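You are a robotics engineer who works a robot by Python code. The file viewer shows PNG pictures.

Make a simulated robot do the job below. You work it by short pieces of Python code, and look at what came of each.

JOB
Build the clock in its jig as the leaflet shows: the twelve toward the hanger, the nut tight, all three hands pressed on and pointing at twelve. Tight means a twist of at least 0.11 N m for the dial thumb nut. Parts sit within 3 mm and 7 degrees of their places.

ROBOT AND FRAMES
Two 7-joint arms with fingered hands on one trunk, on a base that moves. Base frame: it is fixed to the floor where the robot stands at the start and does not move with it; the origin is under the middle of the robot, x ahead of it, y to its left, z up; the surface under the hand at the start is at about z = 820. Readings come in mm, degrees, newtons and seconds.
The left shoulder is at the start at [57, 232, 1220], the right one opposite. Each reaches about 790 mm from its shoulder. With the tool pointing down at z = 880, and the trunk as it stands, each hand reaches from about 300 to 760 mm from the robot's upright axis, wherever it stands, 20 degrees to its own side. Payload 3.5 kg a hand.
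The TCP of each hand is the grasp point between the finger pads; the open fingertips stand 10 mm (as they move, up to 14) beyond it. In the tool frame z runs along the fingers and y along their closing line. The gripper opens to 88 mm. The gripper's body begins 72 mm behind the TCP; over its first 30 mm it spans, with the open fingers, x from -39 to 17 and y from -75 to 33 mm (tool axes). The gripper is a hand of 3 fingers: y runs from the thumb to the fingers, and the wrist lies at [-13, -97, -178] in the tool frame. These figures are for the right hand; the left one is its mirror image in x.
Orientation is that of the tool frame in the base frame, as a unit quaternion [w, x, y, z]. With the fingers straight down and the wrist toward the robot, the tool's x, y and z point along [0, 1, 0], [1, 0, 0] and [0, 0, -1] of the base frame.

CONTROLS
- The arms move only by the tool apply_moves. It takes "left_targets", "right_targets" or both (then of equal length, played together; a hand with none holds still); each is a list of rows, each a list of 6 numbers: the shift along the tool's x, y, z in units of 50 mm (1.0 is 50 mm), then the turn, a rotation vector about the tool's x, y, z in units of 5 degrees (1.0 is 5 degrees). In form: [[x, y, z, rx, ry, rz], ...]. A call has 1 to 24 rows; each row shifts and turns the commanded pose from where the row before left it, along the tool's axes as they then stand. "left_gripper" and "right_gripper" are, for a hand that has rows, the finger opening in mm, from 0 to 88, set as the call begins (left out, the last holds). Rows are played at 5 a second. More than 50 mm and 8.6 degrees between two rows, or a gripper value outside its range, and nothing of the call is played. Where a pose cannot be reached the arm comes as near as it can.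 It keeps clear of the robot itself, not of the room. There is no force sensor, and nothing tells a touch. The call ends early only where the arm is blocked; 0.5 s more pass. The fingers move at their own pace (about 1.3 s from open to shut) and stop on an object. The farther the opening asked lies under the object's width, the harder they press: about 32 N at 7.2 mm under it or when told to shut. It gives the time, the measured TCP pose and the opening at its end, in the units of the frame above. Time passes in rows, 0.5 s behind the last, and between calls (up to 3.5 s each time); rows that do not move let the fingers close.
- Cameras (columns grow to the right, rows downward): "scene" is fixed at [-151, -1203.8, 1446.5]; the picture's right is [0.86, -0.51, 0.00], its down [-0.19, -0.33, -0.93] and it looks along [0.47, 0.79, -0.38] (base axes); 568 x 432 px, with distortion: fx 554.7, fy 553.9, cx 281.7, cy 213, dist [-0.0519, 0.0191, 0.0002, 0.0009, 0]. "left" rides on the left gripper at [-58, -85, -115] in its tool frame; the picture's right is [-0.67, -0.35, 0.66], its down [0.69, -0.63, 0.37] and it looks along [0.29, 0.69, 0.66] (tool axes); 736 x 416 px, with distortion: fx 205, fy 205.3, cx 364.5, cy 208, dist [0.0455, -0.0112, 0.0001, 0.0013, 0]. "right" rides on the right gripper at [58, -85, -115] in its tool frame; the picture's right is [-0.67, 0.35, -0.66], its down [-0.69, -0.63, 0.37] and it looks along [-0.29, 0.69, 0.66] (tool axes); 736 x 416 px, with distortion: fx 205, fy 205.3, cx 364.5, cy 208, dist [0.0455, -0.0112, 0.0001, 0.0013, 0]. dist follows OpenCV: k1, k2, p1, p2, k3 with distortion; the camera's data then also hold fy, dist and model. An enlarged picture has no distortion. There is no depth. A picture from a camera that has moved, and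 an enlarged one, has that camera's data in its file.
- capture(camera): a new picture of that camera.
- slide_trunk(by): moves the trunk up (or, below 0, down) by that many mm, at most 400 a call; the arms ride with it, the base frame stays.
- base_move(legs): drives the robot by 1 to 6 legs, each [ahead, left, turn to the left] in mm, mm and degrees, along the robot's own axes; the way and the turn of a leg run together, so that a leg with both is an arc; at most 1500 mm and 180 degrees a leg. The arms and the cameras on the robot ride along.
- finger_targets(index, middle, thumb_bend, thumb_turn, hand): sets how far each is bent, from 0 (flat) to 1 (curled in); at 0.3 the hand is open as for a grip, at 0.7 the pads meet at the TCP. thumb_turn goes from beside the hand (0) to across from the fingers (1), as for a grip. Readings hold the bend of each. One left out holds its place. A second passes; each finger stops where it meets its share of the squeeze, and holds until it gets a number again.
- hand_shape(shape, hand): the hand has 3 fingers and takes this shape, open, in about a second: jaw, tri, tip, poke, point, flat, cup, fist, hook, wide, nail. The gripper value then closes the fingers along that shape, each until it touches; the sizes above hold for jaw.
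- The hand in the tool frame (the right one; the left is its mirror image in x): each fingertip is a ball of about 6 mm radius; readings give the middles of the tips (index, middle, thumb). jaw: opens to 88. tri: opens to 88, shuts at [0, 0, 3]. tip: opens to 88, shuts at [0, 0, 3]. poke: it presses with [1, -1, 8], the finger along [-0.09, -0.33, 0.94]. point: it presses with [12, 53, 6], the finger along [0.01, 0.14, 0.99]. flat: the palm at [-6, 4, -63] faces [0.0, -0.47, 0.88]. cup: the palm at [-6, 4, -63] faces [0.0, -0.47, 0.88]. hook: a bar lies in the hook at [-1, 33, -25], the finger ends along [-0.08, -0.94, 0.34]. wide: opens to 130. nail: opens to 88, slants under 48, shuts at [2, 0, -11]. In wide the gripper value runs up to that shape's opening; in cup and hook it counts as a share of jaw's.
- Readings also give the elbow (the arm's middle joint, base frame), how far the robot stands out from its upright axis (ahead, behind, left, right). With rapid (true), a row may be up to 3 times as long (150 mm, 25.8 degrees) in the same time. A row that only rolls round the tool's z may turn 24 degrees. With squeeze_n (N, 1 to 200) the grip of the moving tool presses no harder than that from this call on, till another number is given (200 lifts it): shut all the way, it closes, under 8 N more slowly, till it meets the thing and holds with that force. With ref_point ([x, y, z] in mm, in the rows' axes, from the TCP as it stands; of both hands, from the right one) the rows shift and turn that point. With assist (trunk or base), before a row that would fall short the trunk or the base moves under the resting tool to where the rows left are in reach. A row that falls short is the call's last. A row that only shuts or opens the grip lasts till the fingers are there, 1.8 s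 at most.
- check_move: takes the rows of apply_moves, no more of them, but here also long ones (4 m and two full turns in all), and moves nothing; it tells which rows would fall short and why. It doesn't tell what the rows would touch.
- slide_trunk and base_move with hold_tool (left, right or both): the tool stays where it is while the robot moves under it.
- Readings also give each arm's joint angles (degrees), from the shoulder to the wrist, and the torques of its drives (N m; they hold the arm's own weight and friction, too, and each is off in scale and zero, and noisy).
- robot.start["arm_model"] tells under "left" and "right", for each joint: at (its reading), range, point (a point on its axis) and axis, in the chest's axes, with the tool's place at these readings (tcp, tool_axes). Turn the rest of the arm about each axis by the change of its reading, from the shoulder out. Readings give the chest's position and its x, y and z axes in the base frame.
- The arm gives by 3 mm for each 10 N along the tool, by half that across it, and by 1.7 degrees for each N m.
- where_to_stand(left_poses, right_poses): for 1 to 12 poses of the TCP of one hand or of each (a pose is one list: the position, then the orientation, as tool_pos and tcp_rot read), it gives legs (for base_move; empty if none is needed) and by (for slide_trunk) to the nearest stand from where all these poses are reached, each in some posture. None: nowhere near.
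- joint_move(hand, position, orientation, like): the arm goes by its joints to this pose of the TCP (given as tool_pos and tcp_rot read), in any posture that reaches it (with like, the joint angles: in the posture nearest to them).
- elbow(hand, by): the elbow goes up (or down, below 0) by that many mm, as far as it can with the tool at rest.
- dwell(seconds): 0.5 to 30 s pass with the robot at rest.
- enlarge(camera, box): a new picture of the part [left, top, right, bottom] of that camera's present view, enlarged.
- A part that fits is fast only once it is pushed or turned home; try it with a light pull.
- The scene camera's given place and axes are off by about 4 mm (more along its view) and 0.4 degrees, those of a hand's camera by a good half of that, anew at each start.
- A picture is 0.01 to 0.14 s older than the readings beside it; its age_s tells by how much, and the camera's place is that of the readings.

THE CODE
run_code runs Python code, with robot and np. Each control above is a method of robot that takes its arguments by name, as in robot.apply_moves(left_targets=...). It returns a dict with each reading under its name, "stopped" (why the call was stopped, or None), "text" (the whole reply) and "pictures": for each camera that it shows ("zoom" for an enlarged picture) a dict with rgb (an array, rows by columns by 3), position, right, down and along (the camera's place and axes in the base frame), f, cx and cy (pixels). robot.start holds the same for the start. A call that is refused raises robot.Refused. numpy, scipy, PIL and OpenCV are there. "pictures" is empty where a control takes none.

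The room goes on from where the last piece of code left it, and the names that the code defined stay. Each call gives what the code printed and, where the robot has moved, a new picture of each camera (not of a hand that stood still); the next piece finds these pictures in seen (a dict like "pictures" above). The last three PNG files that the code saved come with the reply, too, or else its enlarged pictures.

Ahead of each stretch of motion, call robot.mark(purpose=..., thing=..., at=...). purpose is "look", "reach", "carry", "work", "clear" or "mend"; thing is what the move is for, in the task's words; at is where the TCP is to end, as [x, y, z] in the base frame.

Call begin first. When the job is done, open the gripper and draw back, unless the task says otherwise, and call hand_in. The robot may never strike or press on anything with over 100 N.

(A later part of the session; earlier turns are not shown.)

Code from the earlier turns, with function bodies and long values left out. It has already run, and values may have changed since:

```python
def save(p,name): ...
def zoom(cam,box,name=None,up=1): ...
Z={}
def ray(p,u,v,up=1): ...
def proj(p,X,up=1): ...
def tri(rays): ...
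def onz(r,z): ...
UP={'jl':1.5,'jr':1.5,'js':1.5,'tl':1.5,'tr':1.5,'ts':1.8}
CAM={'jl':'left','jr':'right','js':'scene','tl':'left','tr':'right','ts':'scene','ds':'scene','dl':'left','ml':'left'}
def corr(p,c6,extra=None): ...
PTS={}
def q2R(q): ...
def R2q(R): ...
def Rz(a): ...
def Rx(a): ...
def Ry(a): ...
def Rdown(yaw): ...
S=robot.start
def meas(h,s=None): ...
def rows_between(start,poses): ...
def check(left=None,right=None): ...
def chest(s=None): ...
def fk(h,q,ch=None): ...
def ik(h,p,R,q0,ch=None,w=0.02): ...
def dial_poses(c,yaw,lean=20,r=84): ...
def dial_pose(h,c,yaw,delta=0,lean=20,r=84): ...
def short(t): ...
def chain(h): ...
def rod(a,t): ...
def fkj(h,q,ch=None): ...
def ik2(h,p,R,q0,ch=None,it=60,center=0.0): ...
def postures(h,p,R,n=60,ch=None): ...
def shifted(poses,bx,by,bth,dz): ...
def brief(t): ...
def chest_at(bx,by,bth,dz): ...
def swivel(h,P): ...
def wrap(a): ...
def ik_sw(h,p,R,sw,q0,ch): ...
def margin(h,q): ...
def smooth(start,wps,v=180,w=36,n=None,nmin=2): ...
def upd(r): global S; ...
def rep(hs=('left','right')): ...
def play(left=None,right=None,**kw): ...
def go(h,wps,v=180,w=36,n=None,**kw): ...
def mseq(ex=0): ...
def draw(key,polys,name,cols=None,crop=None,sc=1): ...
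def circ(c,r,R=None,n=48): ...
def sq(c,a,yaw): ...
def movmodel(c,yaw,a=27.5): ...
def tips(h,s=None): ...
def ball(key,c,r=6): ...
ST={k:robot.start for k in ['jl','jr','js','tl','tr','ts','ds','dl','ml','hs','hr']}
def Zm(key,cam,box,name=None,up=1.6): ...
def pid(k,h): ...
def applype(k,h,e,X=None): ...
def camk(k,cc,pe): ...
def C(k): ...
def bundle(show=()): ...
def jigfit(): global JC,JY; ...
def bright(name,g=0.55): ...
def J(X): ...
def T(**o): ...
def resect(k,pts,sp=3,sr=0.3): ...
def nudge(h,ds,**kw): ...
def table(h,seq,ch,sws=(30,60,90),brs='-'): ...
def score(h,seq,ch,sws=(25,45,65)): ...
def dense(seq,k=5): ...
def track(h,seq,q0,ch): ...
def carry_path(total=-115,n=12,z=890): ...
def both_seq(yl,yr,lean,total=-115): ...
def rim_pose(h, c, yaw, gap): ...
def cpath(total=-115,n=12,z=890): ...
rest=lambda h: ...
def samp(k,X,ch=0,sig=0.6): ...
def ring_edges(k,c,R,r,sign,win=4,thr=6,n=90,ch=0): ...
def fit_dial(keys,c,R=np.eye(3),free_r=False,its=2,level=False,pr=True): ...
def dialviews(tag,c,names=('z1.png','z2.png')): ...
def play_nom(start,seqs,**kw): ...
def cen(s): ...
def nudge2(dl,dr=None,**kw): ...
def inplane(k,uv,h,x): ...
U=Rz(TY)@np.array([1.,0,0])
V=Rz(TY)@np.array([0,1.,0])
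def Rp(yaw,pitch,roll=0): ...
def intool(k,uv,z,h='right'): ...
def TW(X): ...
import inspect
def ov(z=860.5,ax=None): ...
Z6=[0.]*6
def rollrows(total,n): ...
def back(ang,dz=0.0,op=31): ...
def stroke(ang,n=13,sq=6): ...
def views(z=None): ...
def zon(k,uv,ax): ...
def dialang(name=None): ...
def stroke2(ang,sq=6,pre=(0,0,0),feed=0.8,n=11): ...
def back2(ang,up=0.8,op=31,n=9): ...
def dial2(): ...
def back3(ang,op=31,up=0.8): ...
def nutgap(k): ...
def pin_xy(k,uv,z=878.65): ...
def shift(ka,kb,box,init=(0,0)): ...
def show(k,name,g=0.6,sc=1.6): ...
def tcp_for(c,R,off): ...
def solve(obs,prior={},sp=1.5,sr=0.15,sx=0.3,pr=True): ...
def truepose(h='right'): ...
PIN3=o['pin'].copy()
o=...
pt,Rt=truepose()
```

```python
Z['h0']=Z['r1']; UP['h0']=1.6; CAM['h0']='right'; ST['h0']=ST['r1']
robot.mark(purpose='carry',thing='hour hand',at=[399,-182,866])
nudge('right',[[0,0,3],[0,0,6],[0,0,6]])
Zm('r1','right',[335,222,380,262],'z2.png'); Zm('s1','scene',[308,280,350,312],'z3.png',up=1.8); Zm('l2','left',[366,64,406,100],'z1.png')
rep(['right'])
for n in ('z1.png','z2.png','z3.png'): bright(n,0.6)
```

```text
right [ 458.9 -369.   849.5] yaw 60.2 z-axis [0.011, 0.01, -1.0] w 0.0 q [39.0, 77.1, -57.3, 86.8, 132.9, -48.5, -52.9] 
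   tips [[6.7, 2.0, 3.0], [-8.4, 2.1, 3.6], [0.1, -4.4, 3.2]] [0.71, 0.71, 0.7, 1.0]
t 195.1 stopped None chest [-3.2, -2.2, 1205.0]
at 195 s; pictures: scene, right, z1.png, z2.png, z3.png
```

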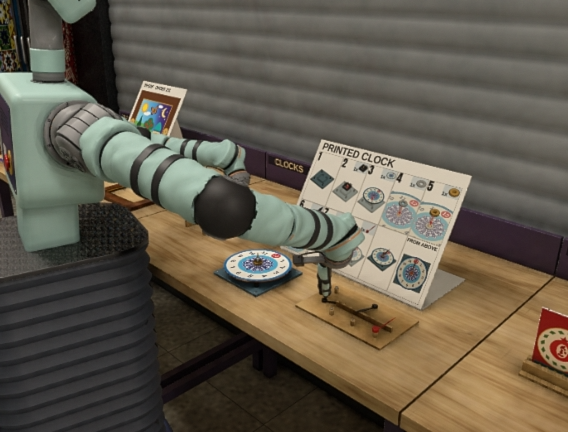

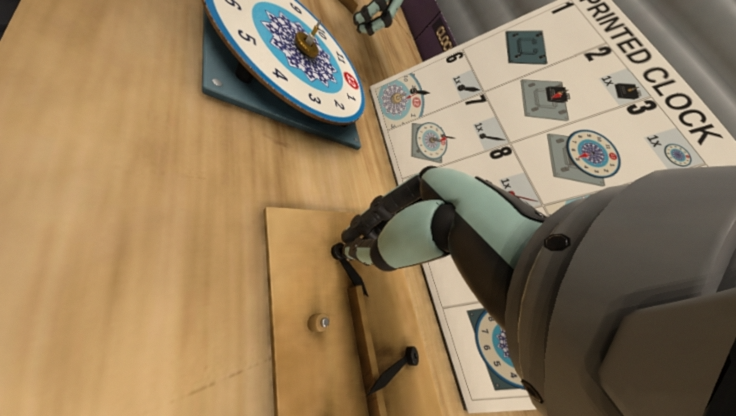

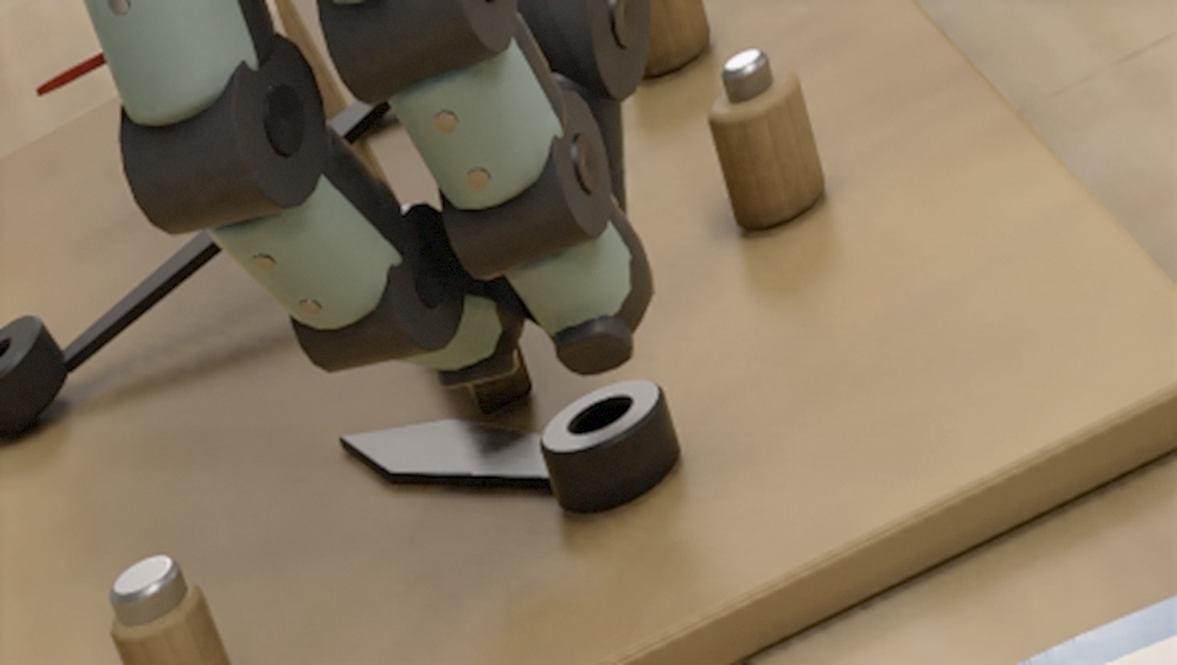

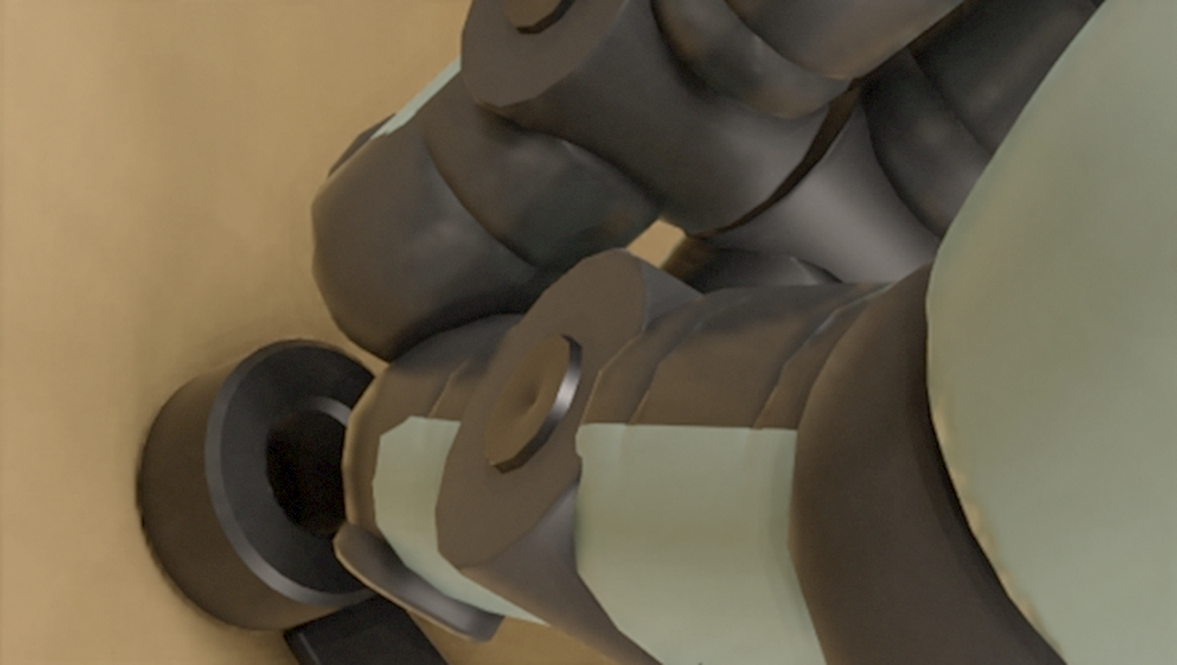

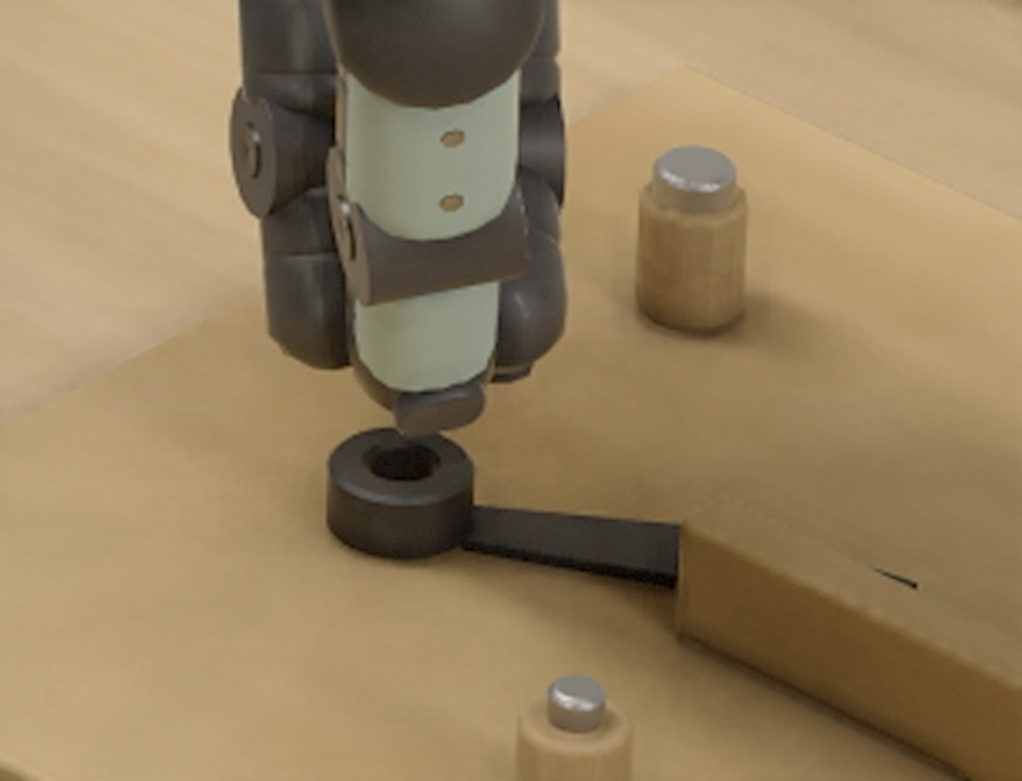

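```python
Zm('rw','right',[260,190,440,400],'z1.png'); Zm('rp','right',[270,10,370,90],'z2.png'); Zm('st','scene',[292,278,356,322],'z3.png',up=1.8)
```

```text
at 195 s; pictures: z1.png, z2.png, z3.png
```

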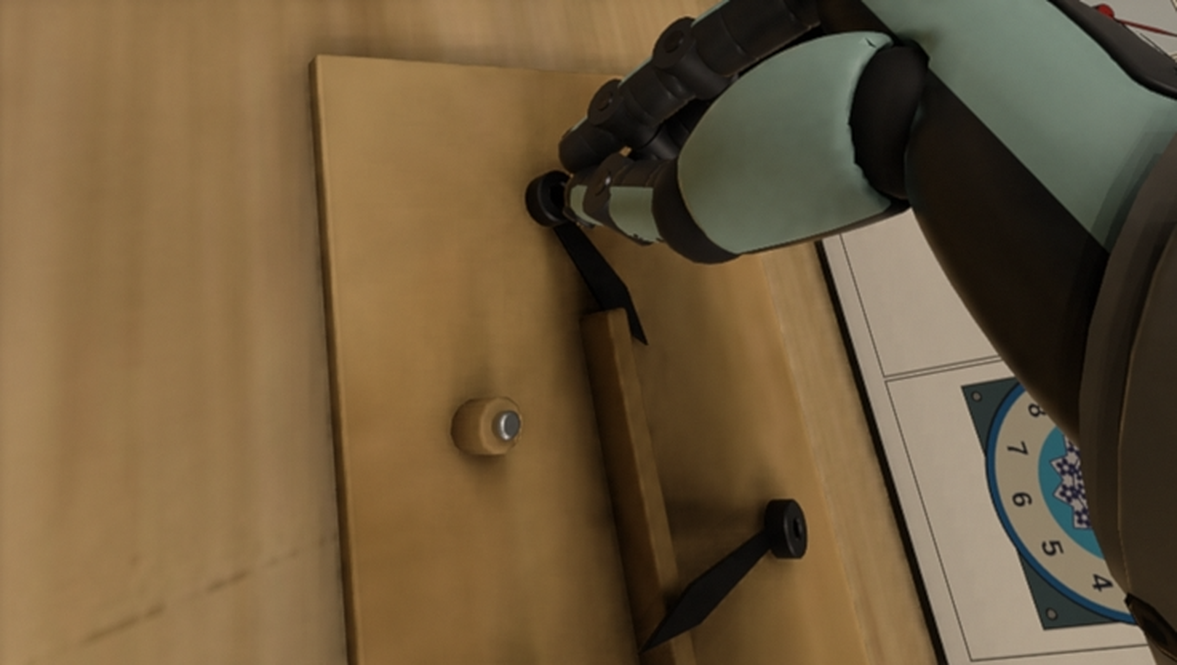

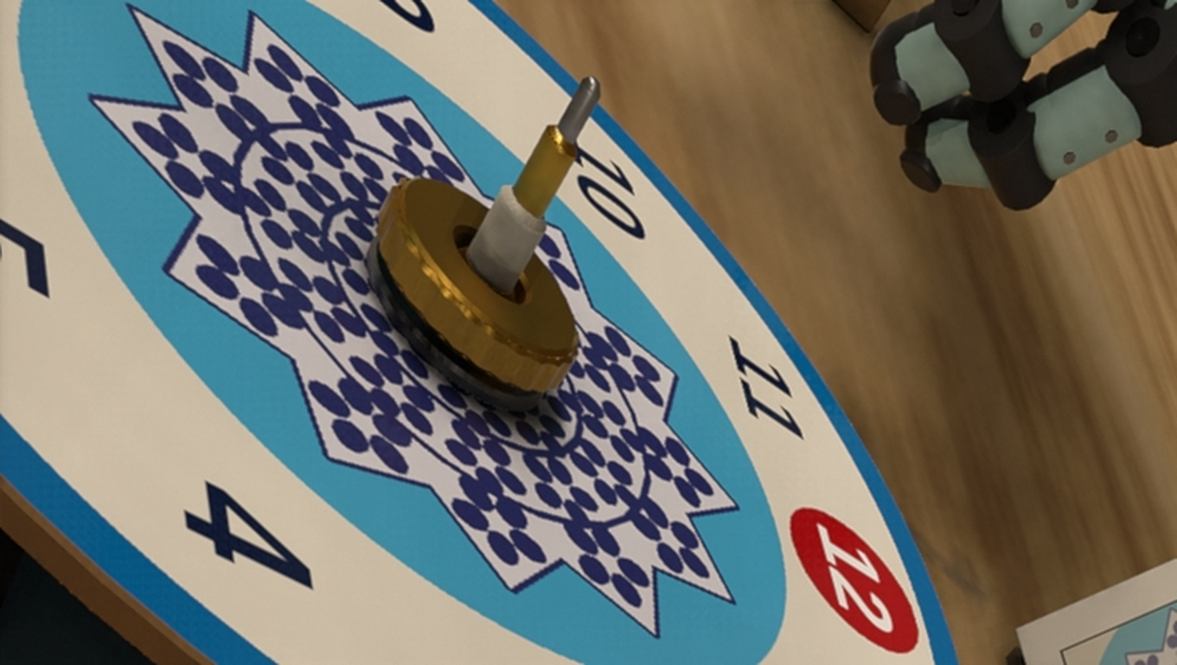

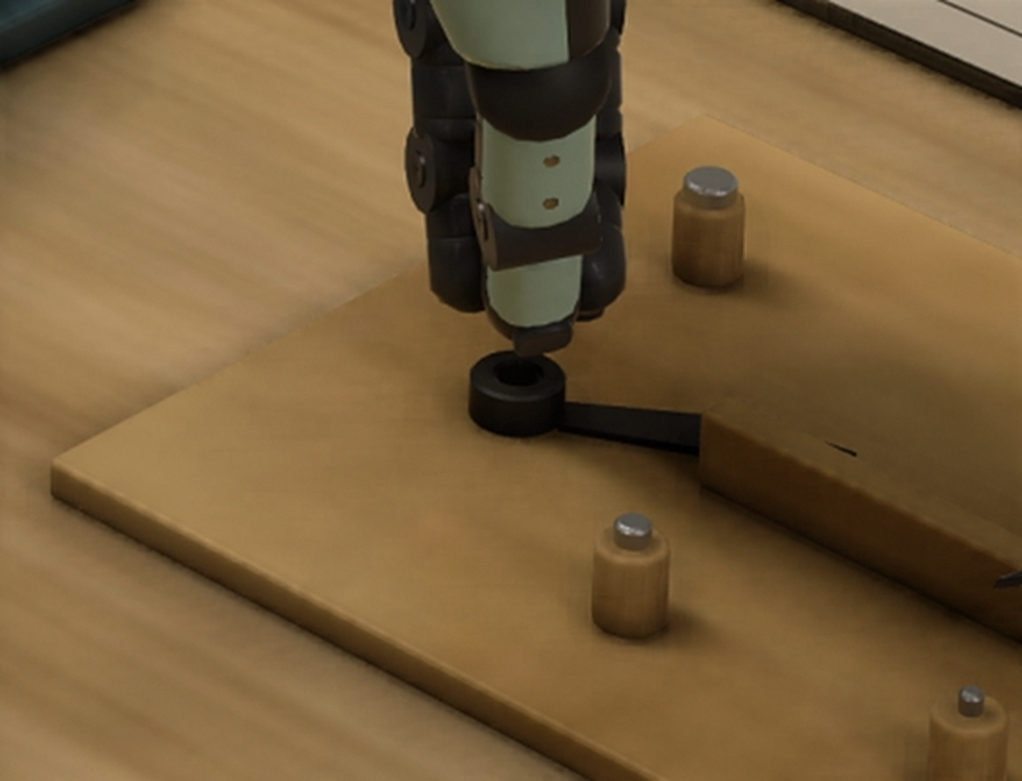

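```python
o=solve(dict(pin=dict(rp=(592,78)),hub=dict(r1=(317,466),s1=(401,461),l2=(601,414)),tip=dict(l2=(342,439),s1=(917,585),rw=(647,344)),
 peg1=dict(l2=(145,578),s1=(695,168)),peg2=dict(s1=(577,690),rw=(509,425),l2=(744,63)),minhub=dict(rw=(794,529)),mintip=dict(rw=(644,651)),
 corner=dict(rw=(317,55),st=(52,463)),cornerb=dict(rw=(309,64),st=(51,495))),prior={n:PTS[n] for n in ('pin','peg1','peg2','minhub','mintip')},sx=0.2)
pt,Rt=truepose(); print(pt,Rt.T@(o['hub']-pt))
print('heading',np.degrees(np.arctan2(*(o['tip']-o['hub'])[1::-1])))
CO=o['corner']
for k,uv in (('rw',(620,76)),('st',(703,116)),('st',(420,266)),('rw',(346,660))):
    X=onz(ray(C(k),*uv,UP[k]),826.3); print(k,X,'u,v',(X-CO)@U,(X-CO)@V)
for n,X in (('hub',o['hub']),('tip',o['tip']),('peg1',PTS['peg1']),('peg2',PTS['peg2']),('rail',PTS['railL_near']),('minhub',PTS['minhub'])): print(n,round((X-CO)@U,1),round((X-CO)@V,1))
```

```text
('right', 458.9, -369.0, 849.5) [-0.36 -0.32  0.34  0.01 -0.06 -0.04]
('left', 444.2, -24.3, 867.5) [-0.18  0.02  0.54 -0.01 -0.04 -0.01]
{'pin': array([ 399.01, -182.04,  878.39]), 'hub': array([ 458.52, -369.12,  832.33]), 'tip': array([ 490.63, -401.66,  826.9 ]), 'peg1': array([ 502.54, -351.64,  840.42]), 'peg2': array([ 442.02, -418.02,  840.39]), 'minhub': array([ 534.3 , -444.84,  833.62]), 'mintip': array([ 470.87, -455.99,  843.11]), 'corner': array([ 399.39, -346.46,  824.92]), 'cornerb': array([ 399.31, -346.55,  820.07])} rms 0.34 max 1.5
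[ 458.54 -369.32  849.84] [ 0.22 -0.08 17.51]
heading -45.384923027116535
rw [ 484.64 -326.14  826.3 ] u,v 87.63180090772053 -0.79706587140962
st [ 527.73 -316.33  826.3 ] u,v 131.81806340111817 -1.6566968231343109
st [ 469.25 -330.64  826.3 ] u,v 71.61547225834697 -1.4650177237329303
rw [ 422.14 -450.46  826.3 ] u,v -2.95807352324122 -106.41546580219396
hub 51.9 -36.2
tip 75.3 -75.5
peg1 98.8 -29.8
peg2 24.1 -79.6
rail 55.7 -65.0
minhub 107.3 -128.0
at 195 s; pictures: none, as the robot has not moved
```

```python
robot.mark(purpose='mend',thing='hour hand',at=[float(v) for v in CO+52*U-2.5*V+[0,0,11]])
nudge('right',[[0,0,0],[0,0,-4],[0,0,-6],[0,0,-3.3]],grip=16,squeeze_n=200)
upd(robot.apply_moves(right_targets=[Z6],right_gripper=0,squeeze_n=3))
rep(['right'])
Zm('r1','right',[335,222,380,262],'z2.png'); Zm('s1','scene',[308,284,346,312],'z3.png',up=1.8); Zm('l2','left',[372,74,402,100],'z1.png'); Zm('rw','right',[260,190,440,400],None)
for n in ('z1.png','z2.png','z3.png'): bright(n,0.6)
```

```text
right [ 458.8 -368.3  837.5] yaw 60.2 z-axis [0.01, 0.008, -1.0] w 4.8 q [38.0, 75.6, -57.1, 85.2, 132.6, -48.0, -54.4] 
   tips [[6.2, 7.8, 4.2], [-6.9, 7.3, 2.5], [0.5, -10.8, 3.3]] [0.68, 0.68, 0.67, 1.0]
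t 198.0 stopped None chest [-3.6, -2.1, 1205.0]
at 198 s; pictures: scene, right, z1.png, z2.png, z3.png
```

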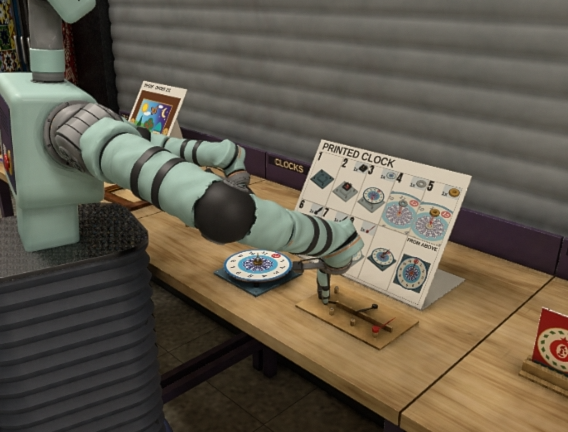

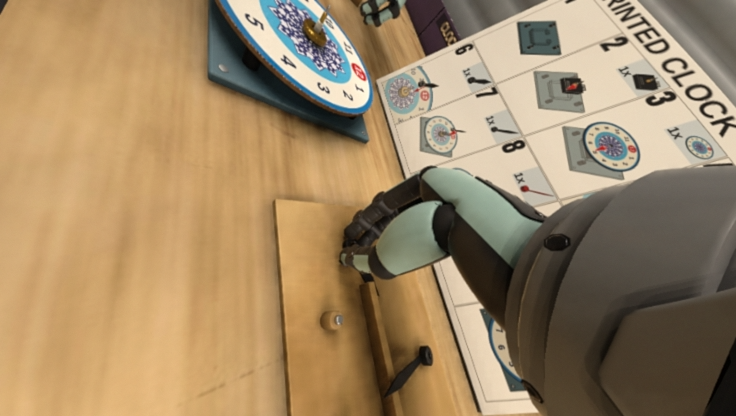

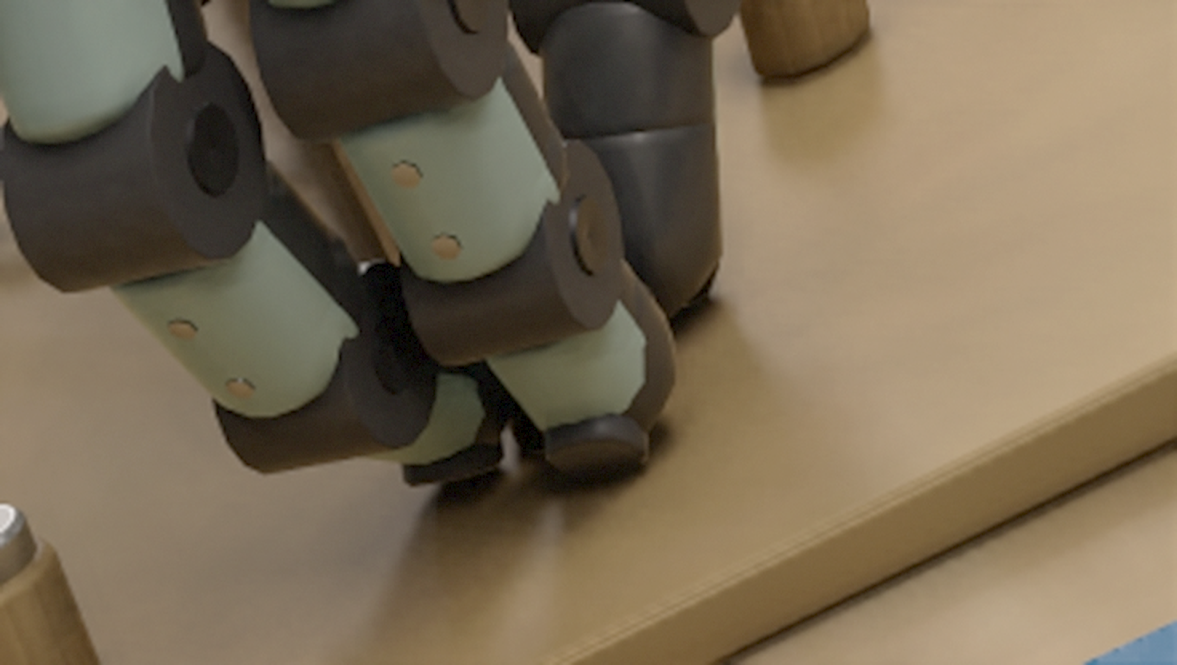

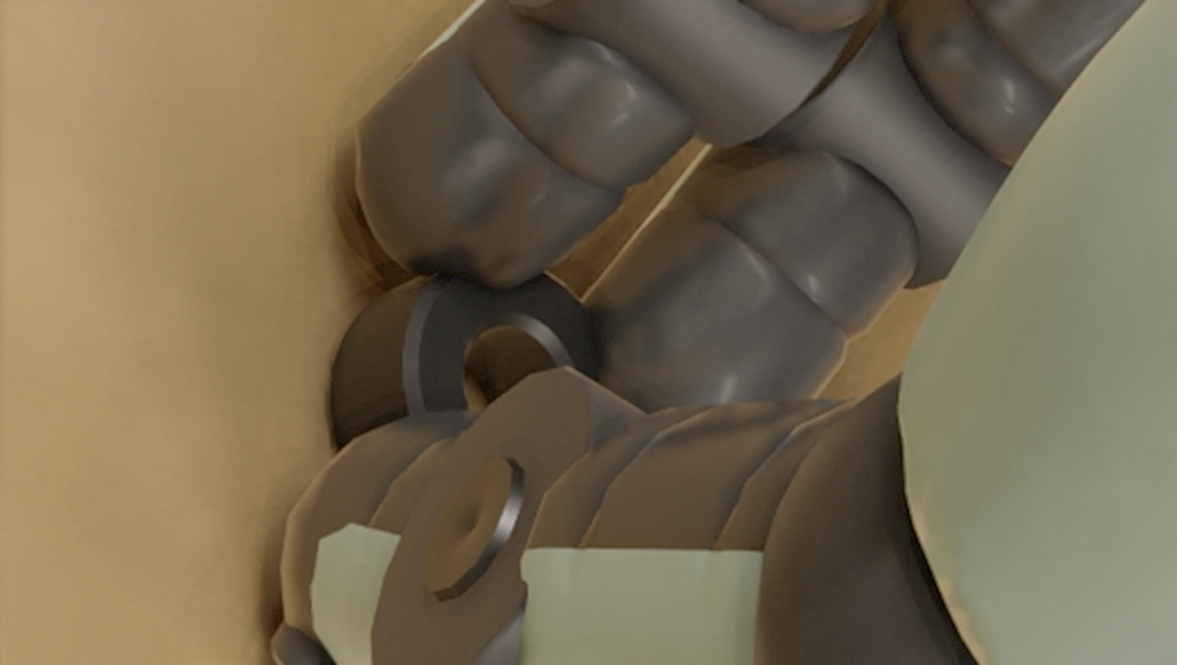

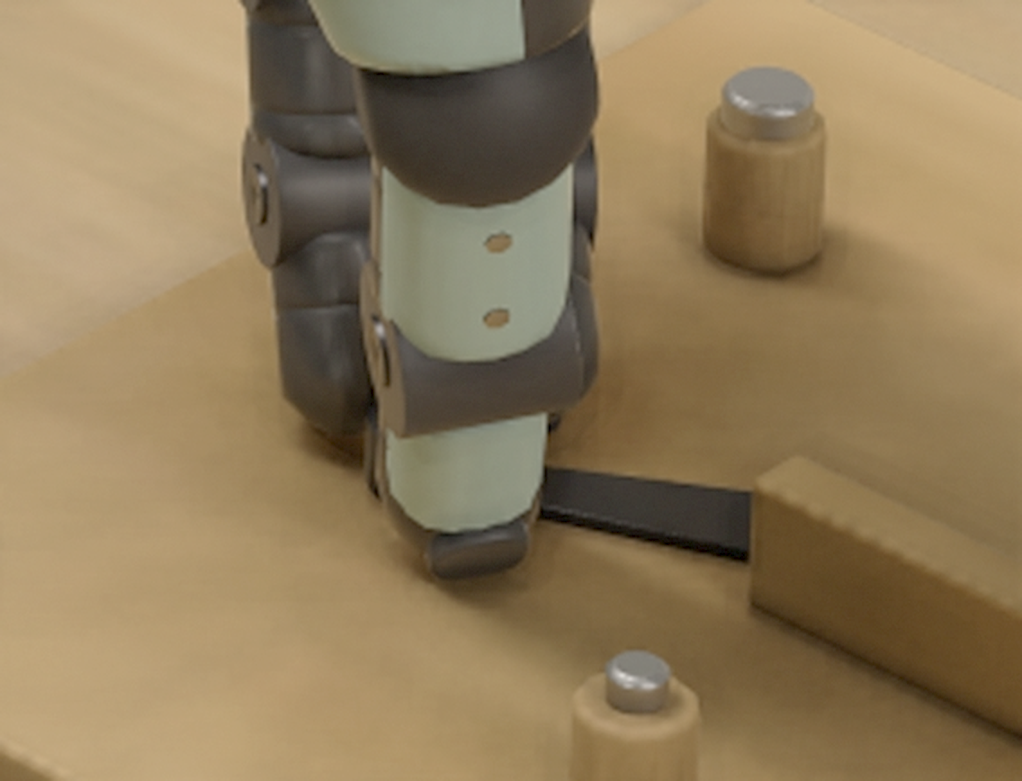

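```python
p,Rt=meas('right')
pe_=p+32.5*V
wp=[(p+10*V,Rz(10)@Rt),(pe_,Rz(44)@Rt)]
path=smooth((p,Rt),wp,w=30)
R2=Rp(104,-12)
print(check(right=path+[(pe_-[0,0,1],Rp(104,-6)),(pe_-[0,0,2],R2),(pe_+[0,0,30],Rp(104,-6)),(np.array([420,-250,895]),Rp(110,0)),(np.array([399,-182,890]),Rp(119,0)),(np.array([399,-182,864]),Rp(119,0))]))
print(S["right joints allow a turn about the tool's z of"],S['right_elbow'])
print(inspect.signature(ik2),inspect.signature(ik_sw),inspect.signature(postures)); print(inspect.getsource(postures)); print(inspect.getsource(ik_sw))
```

```text
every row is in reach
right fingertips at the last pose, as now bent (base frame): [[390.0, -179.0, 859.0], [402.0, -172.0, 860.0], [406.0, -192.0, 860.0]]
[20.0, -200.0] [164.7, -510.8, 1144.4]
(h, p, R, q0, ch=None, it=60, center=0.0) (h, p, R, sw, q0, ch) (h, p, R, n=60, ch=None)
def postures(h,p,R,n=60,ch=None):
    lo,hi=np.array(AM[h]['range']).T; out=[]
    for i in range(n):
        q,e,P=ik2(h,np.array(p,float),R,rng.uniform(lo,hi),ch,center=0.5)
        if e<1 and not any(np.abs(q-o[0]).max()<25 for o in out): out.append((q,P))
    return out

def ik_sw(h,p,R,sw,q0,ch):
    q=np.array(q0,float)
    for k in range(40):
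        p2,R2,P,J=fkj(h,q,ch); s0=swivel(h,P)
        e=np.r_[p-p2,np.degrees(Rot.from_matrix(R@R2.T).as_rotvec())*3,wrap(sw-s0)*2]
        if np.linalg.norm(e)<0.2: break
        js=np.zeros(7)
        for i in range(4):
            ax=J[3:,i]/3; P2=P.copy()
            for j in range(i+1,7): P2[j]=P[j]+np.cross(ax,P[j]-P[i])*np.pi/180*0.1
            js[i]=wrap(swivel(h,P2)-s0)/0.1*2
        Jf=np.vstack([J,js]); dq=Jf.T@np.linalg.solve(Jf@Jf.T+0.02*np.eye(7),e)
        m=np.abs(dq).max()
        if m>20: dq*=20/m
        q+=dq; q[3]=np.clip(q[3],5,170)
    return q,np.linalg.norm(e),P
at 198 s; pictures: scene
```

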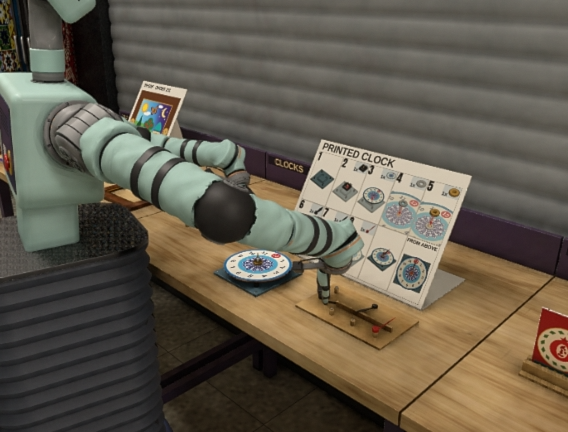

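```python
play(right=path)
rep(['right'])
Zm('r1','right',[325,210,395,275],'z2.png'); Zm('s1','scene',[300,278,346,308],'z3.png',up=1.8); Zm('l2','left',[360,72,410,112],'z1.png'); Zm('rw','right',[260,190,440,400],None)
for n in ('z1.png','z2.png','z3.png'): bright(n,0.65)
```

```text
right [ 452.  -337.8  835.7] yaw 103.8 z-axis [-0.0, 0.02, -1.0] w 5.7 q [46.5, 63.0, -56.3, 70.2, 144.4, -88.4, -75.8] 
   tips [[7.1, 7.9, 2.7], [-6.9, 7.3, 2.5], [-0.1, -10.2, 1.5]] [0.68, 0.68, 0.67, 1.0]
t 200.2 stopped None chest [-3.1, -1.8, 1205.0]
at 200 s; pictures: scene, right, z1.png, z2.png, z3.png
```

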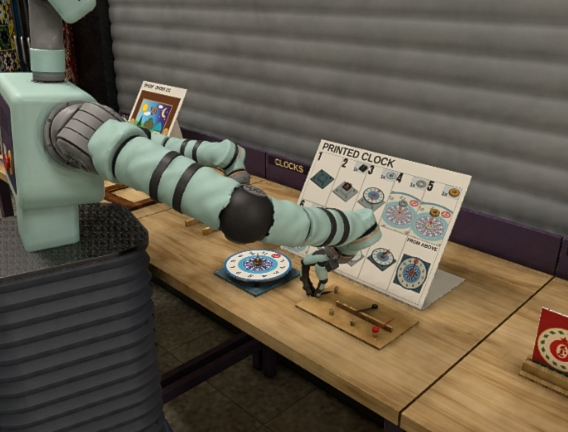

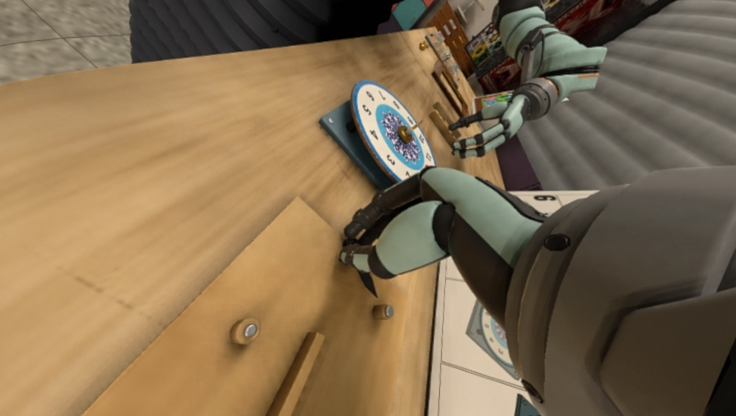

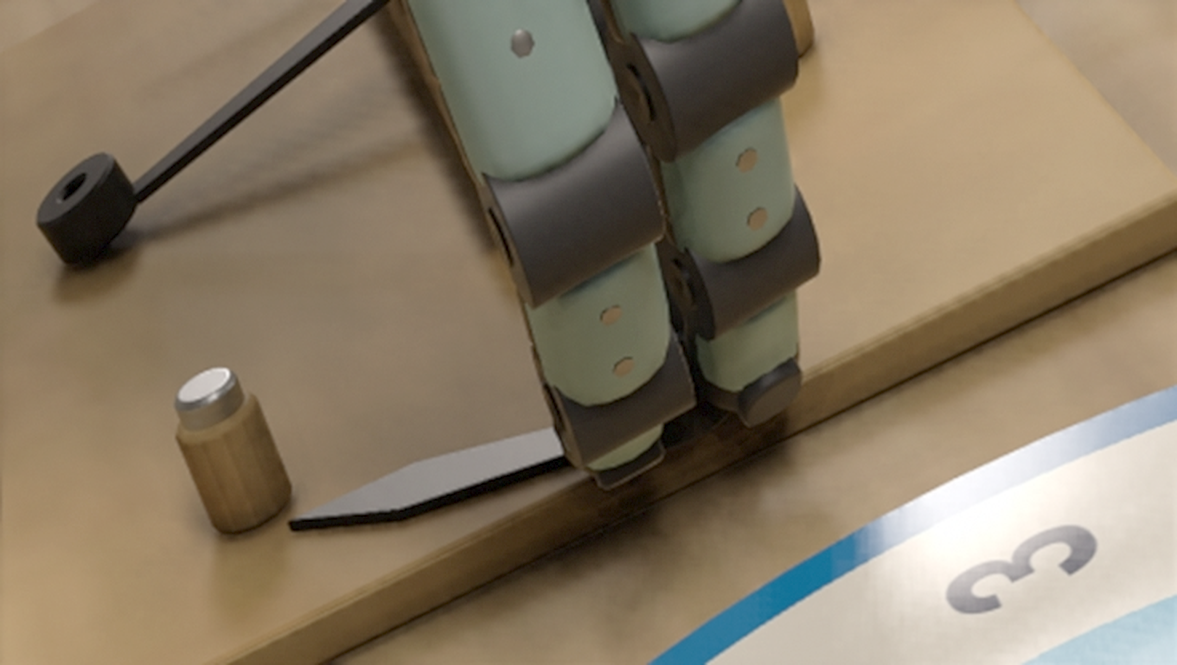

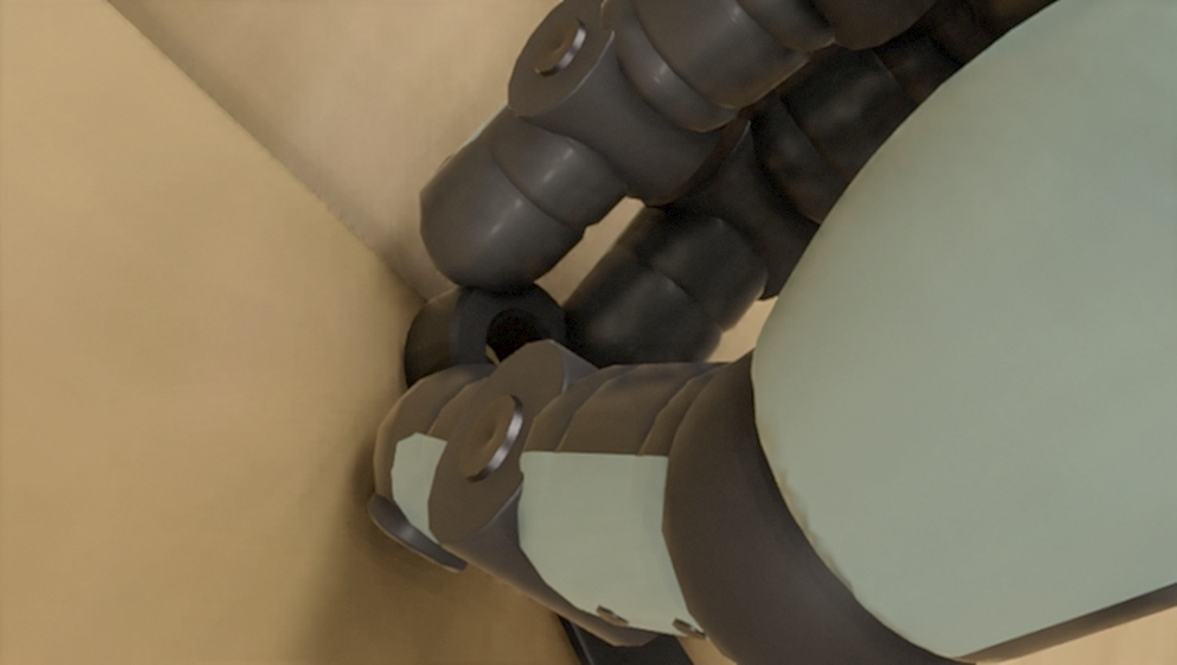

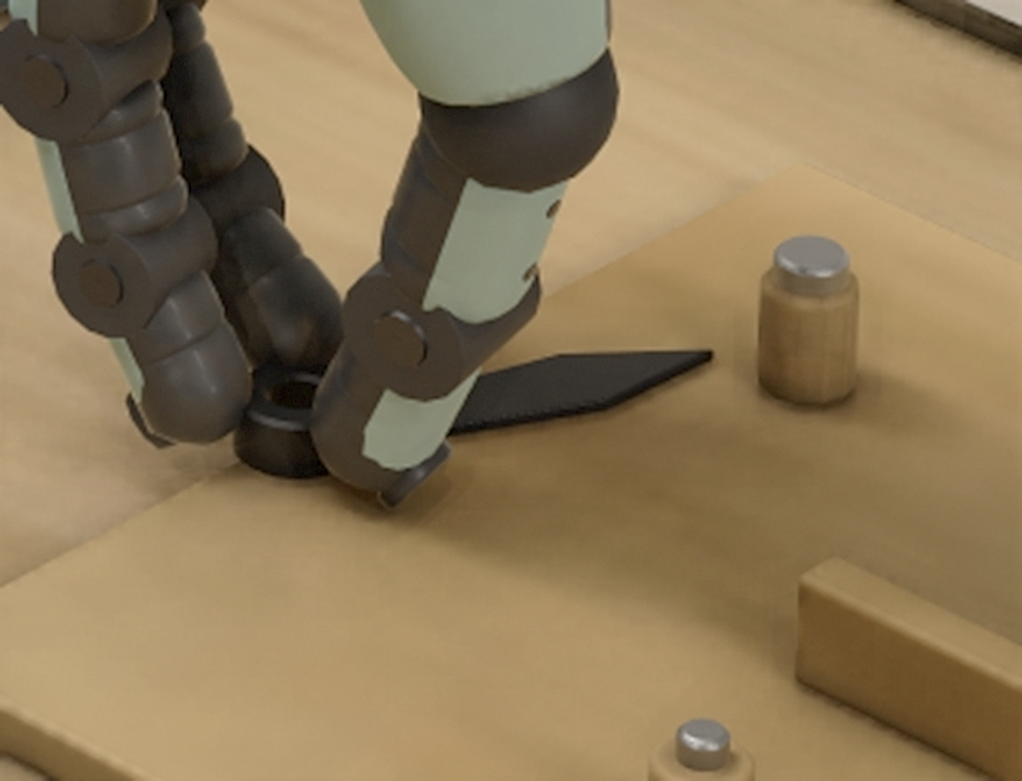

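```python
Zm('rw','right',[220,90,460,360],'z1.png')
print({n:np.round(proj(C('rw'),PTS[n],1.6)).tolist() for n in ('pin','peg1','peg2')},proj(C('rw'),CO,1.6))
```

```text
{'pin': [794.0, 76.0], 'peg1': [714.0, 548.0], 'peg2': [372.0, 594.0]} [483.42 264.9 ]
at 200 s; pictures: z1.png
```

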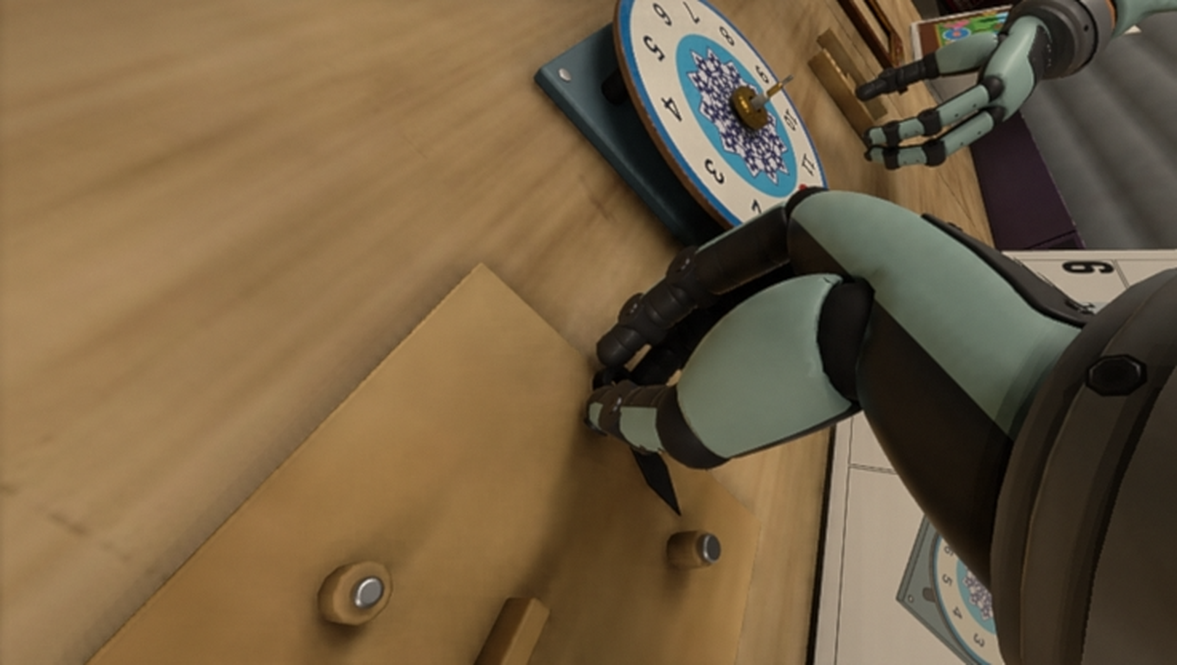

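```python
PTS['corner']=CO
o=solve(dict(pin=dict(rw=(792,77)),hub=dict(r1=(519,342),s1=(296,393)),tip=dict(l2=(291,523),s1=(713,354),rw=(680,515)),
 peg1=dict(l2=(206,386),s1=(812,255),rw=(711,549)),peg2=dict(s1=(703,732),rw=(369,592)),minhub=dict(l2=(73,187)),
 corner=dict(rw=(481,263))),prior={n:PTS[n] for n in ('pin','peg1','peg2','minhub','corner')},sx=0.25)
pt,Rt=truepose(); print(pt,Rt.T@(o['hub']-pt))
print('heading',np.degrees(np.arctan2(*(o['tip']-o['hub'])[1::-1])))
for n in ('hub','tip'): X=o[n]; print(n,round((X-CO)@U,1),round((X-CO)@V,1))
for k,uv in (('r1',(110,2)),('r1',(420,296)),('s1',(0,587)),('s1',(230,465))):
    X=onz(ray(C(k),*uv,UP[k]),825.8); print(k,'u,v',(X-CO)@U,(X-CO)@V)
for z in (3,): print(intool('r1',(487,222),z),intool('r1',(635,318),z))
```

```text
('right', 452.0, -337.8, 835.7) [ 0.81  0.11 -0.09  0.05 -0.    0.02]
('left', 444.6, -25.1, 868.4) [ 0.06 -0.1   0.38 -0.05 -0.01 -0.05]
{'pin': array([ 399.04, -182.06,  878.31]), 'hub': array([ 451.93, -336.1 ,  832.13]), 'tip': array([ 497.09, -343.58,  826.82]), 'peg1': array([ 502.51, -351.76,  840.49]), 'peg2': array([ 442.  , -417.98,  840.38]), 'minhub': array([ 534.43, -444.78,  833.65]), 'corner': array([ 399.39, -346.49,  824.9 ])} rms 0.34 max 1.0
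[ 452.81 -337.69  835.61] [0.49 1.68 3.51]
heading -9.40308353160549
hub 53.5 -2.6
tip 95.5 -20.7
r1 u,v 14.911922668045275 -0.36308498072466
r1 u,v 47.317816760949945 -0.77170244290335
s1 u,v 14.104468730099063 -0.3550886377232533
s1 u,v 46.718826511236124 -0.440578563828275
[7.76 7.55 3.  ] [-7.27 10.81  3.  ]
at 200 s; pictures: none, as the robot has not moved
```

```python
p,Rt=meas('right'); ax=Rt[:,0]
rows=[[0,0,0.3,0,0,0]]+[[*(0.28*V[:2]),dz,*(ax*a)] for dz,a in ((-0.5,3.2),(-1.1,4.5),(-1.1,3.2))]
nudge('right',rows,grip=14,squeeze_n=200)
rep(['right'])
Zm('r1','right',[325,210,395,275],'z2.png'); Zm('s1','scene',[300,278,346,308],'z3.png',up=1.8); Zm('l2','left',[360,72,410,112],'z1.png'); Zm('rw','right',[220,90,460,360],None)
for n in ('z1.png','z2.png','z3.png'): bright(n,0.65)
```

```text
right [ 451.7 -336.4  834.2] yaw 103.9 z-axis [0.048, -0.163, -0.985] w 12.9 q [49.1, 65.5, -61.1, 79.5, 131.0, -80.4, -68.3] 
   tips [[8.9, 12.8, 3.2], [-7.0, 12.8, 4.2], [-0.6, -14.2, 2.6]] [0.63, 0.63, 0.64, 1.0]
t 202.2 stopped None chest [-2.3, -1.3, 1206.5]
at 202 s; pictures: scene, right, z1.png, z2.png, z3.png
```

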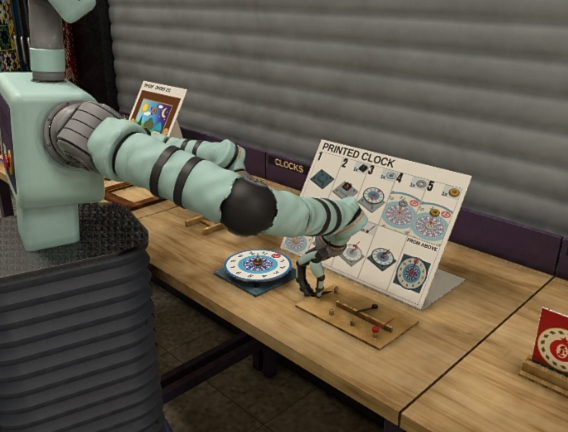

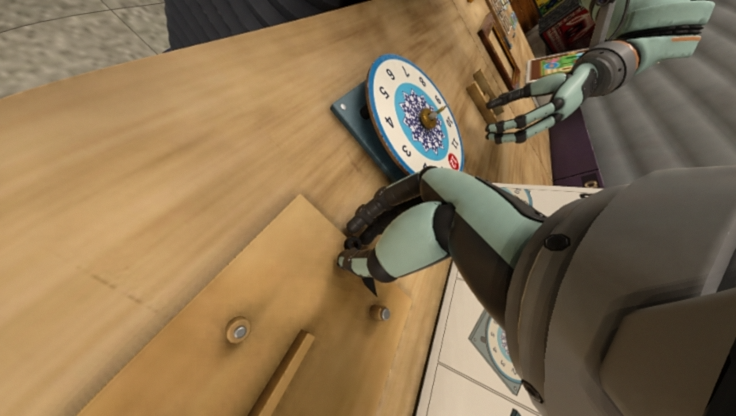

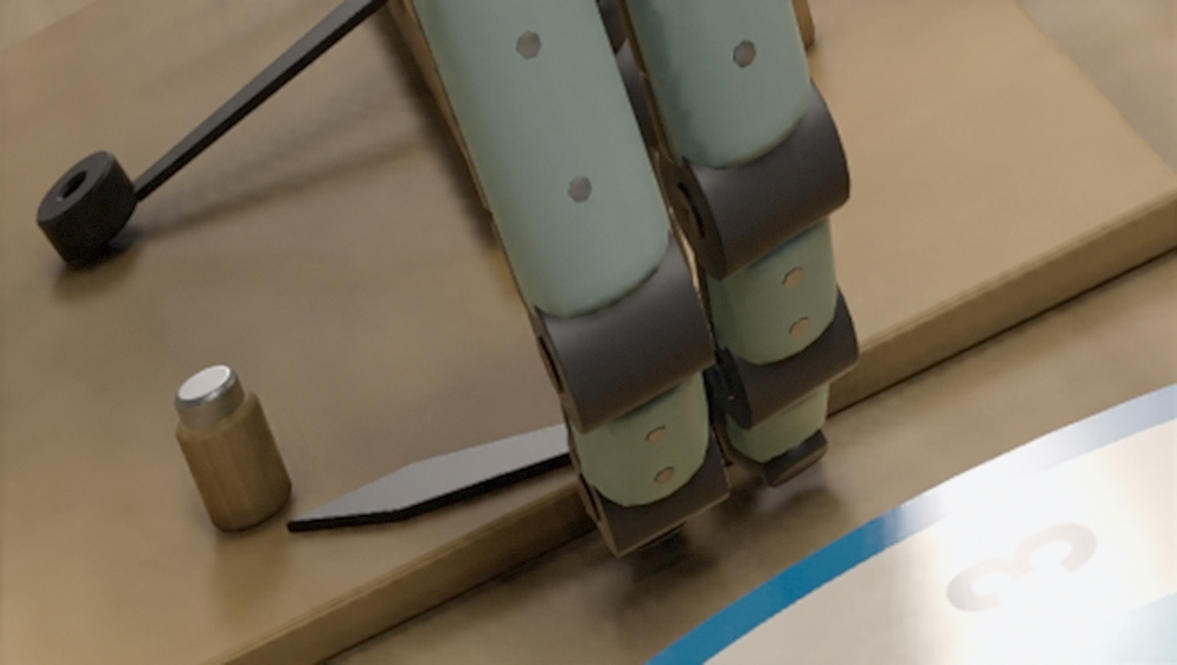

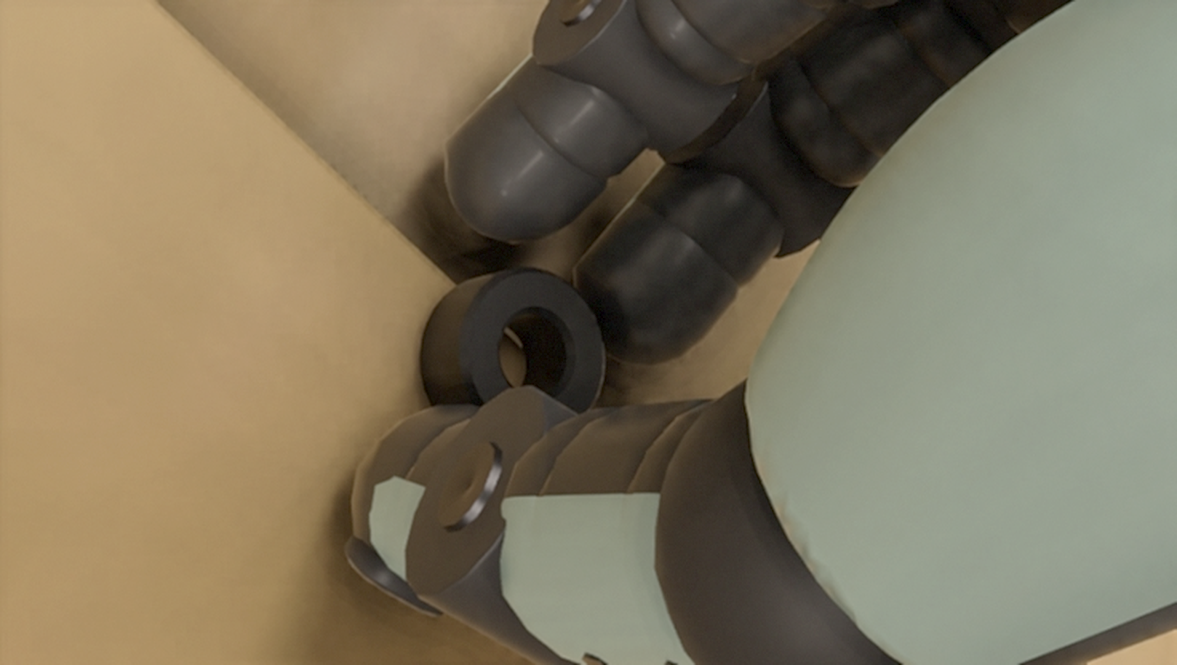

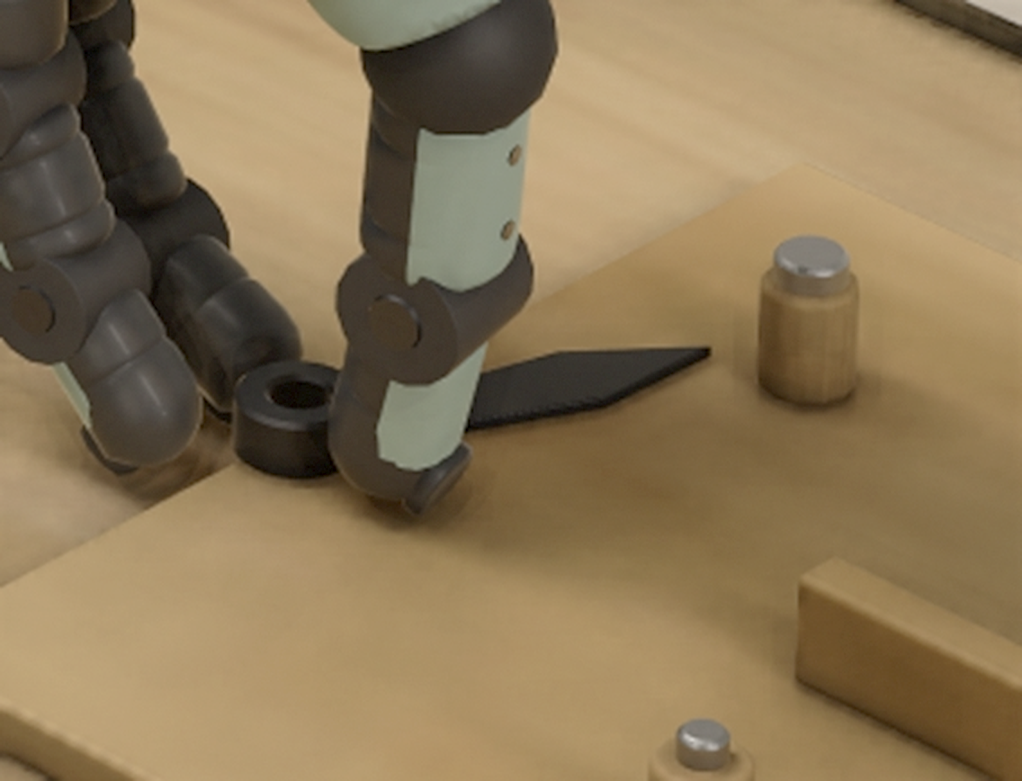

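```python
def autopick(k,X,win=10):
    return tuple(np.round(proj(C(k),X,UP[k])))
show('rw','z1.png',g=0.9)
print({n:autopick('rw',PTS[n]) for n in ('pin','peg1','peg2','corner')})
hubE=o['hub'].copy()
Zm('s2','scene',[306,288,322,300],'z3.png',up=1.8); bright('z3.png',0.6)
```

```text
{'pin': (np.float64(858.0), np.float64(37.0)), 'peg1': (np.float64(702.0), np.float64(555.0)), 'peg2': (np.float64(346.0), np.float64(596.0)), 'corner': (np.float64(489.0), np.float64(260.0))}
at 202 s; pictures: z1.png, z3.png
```

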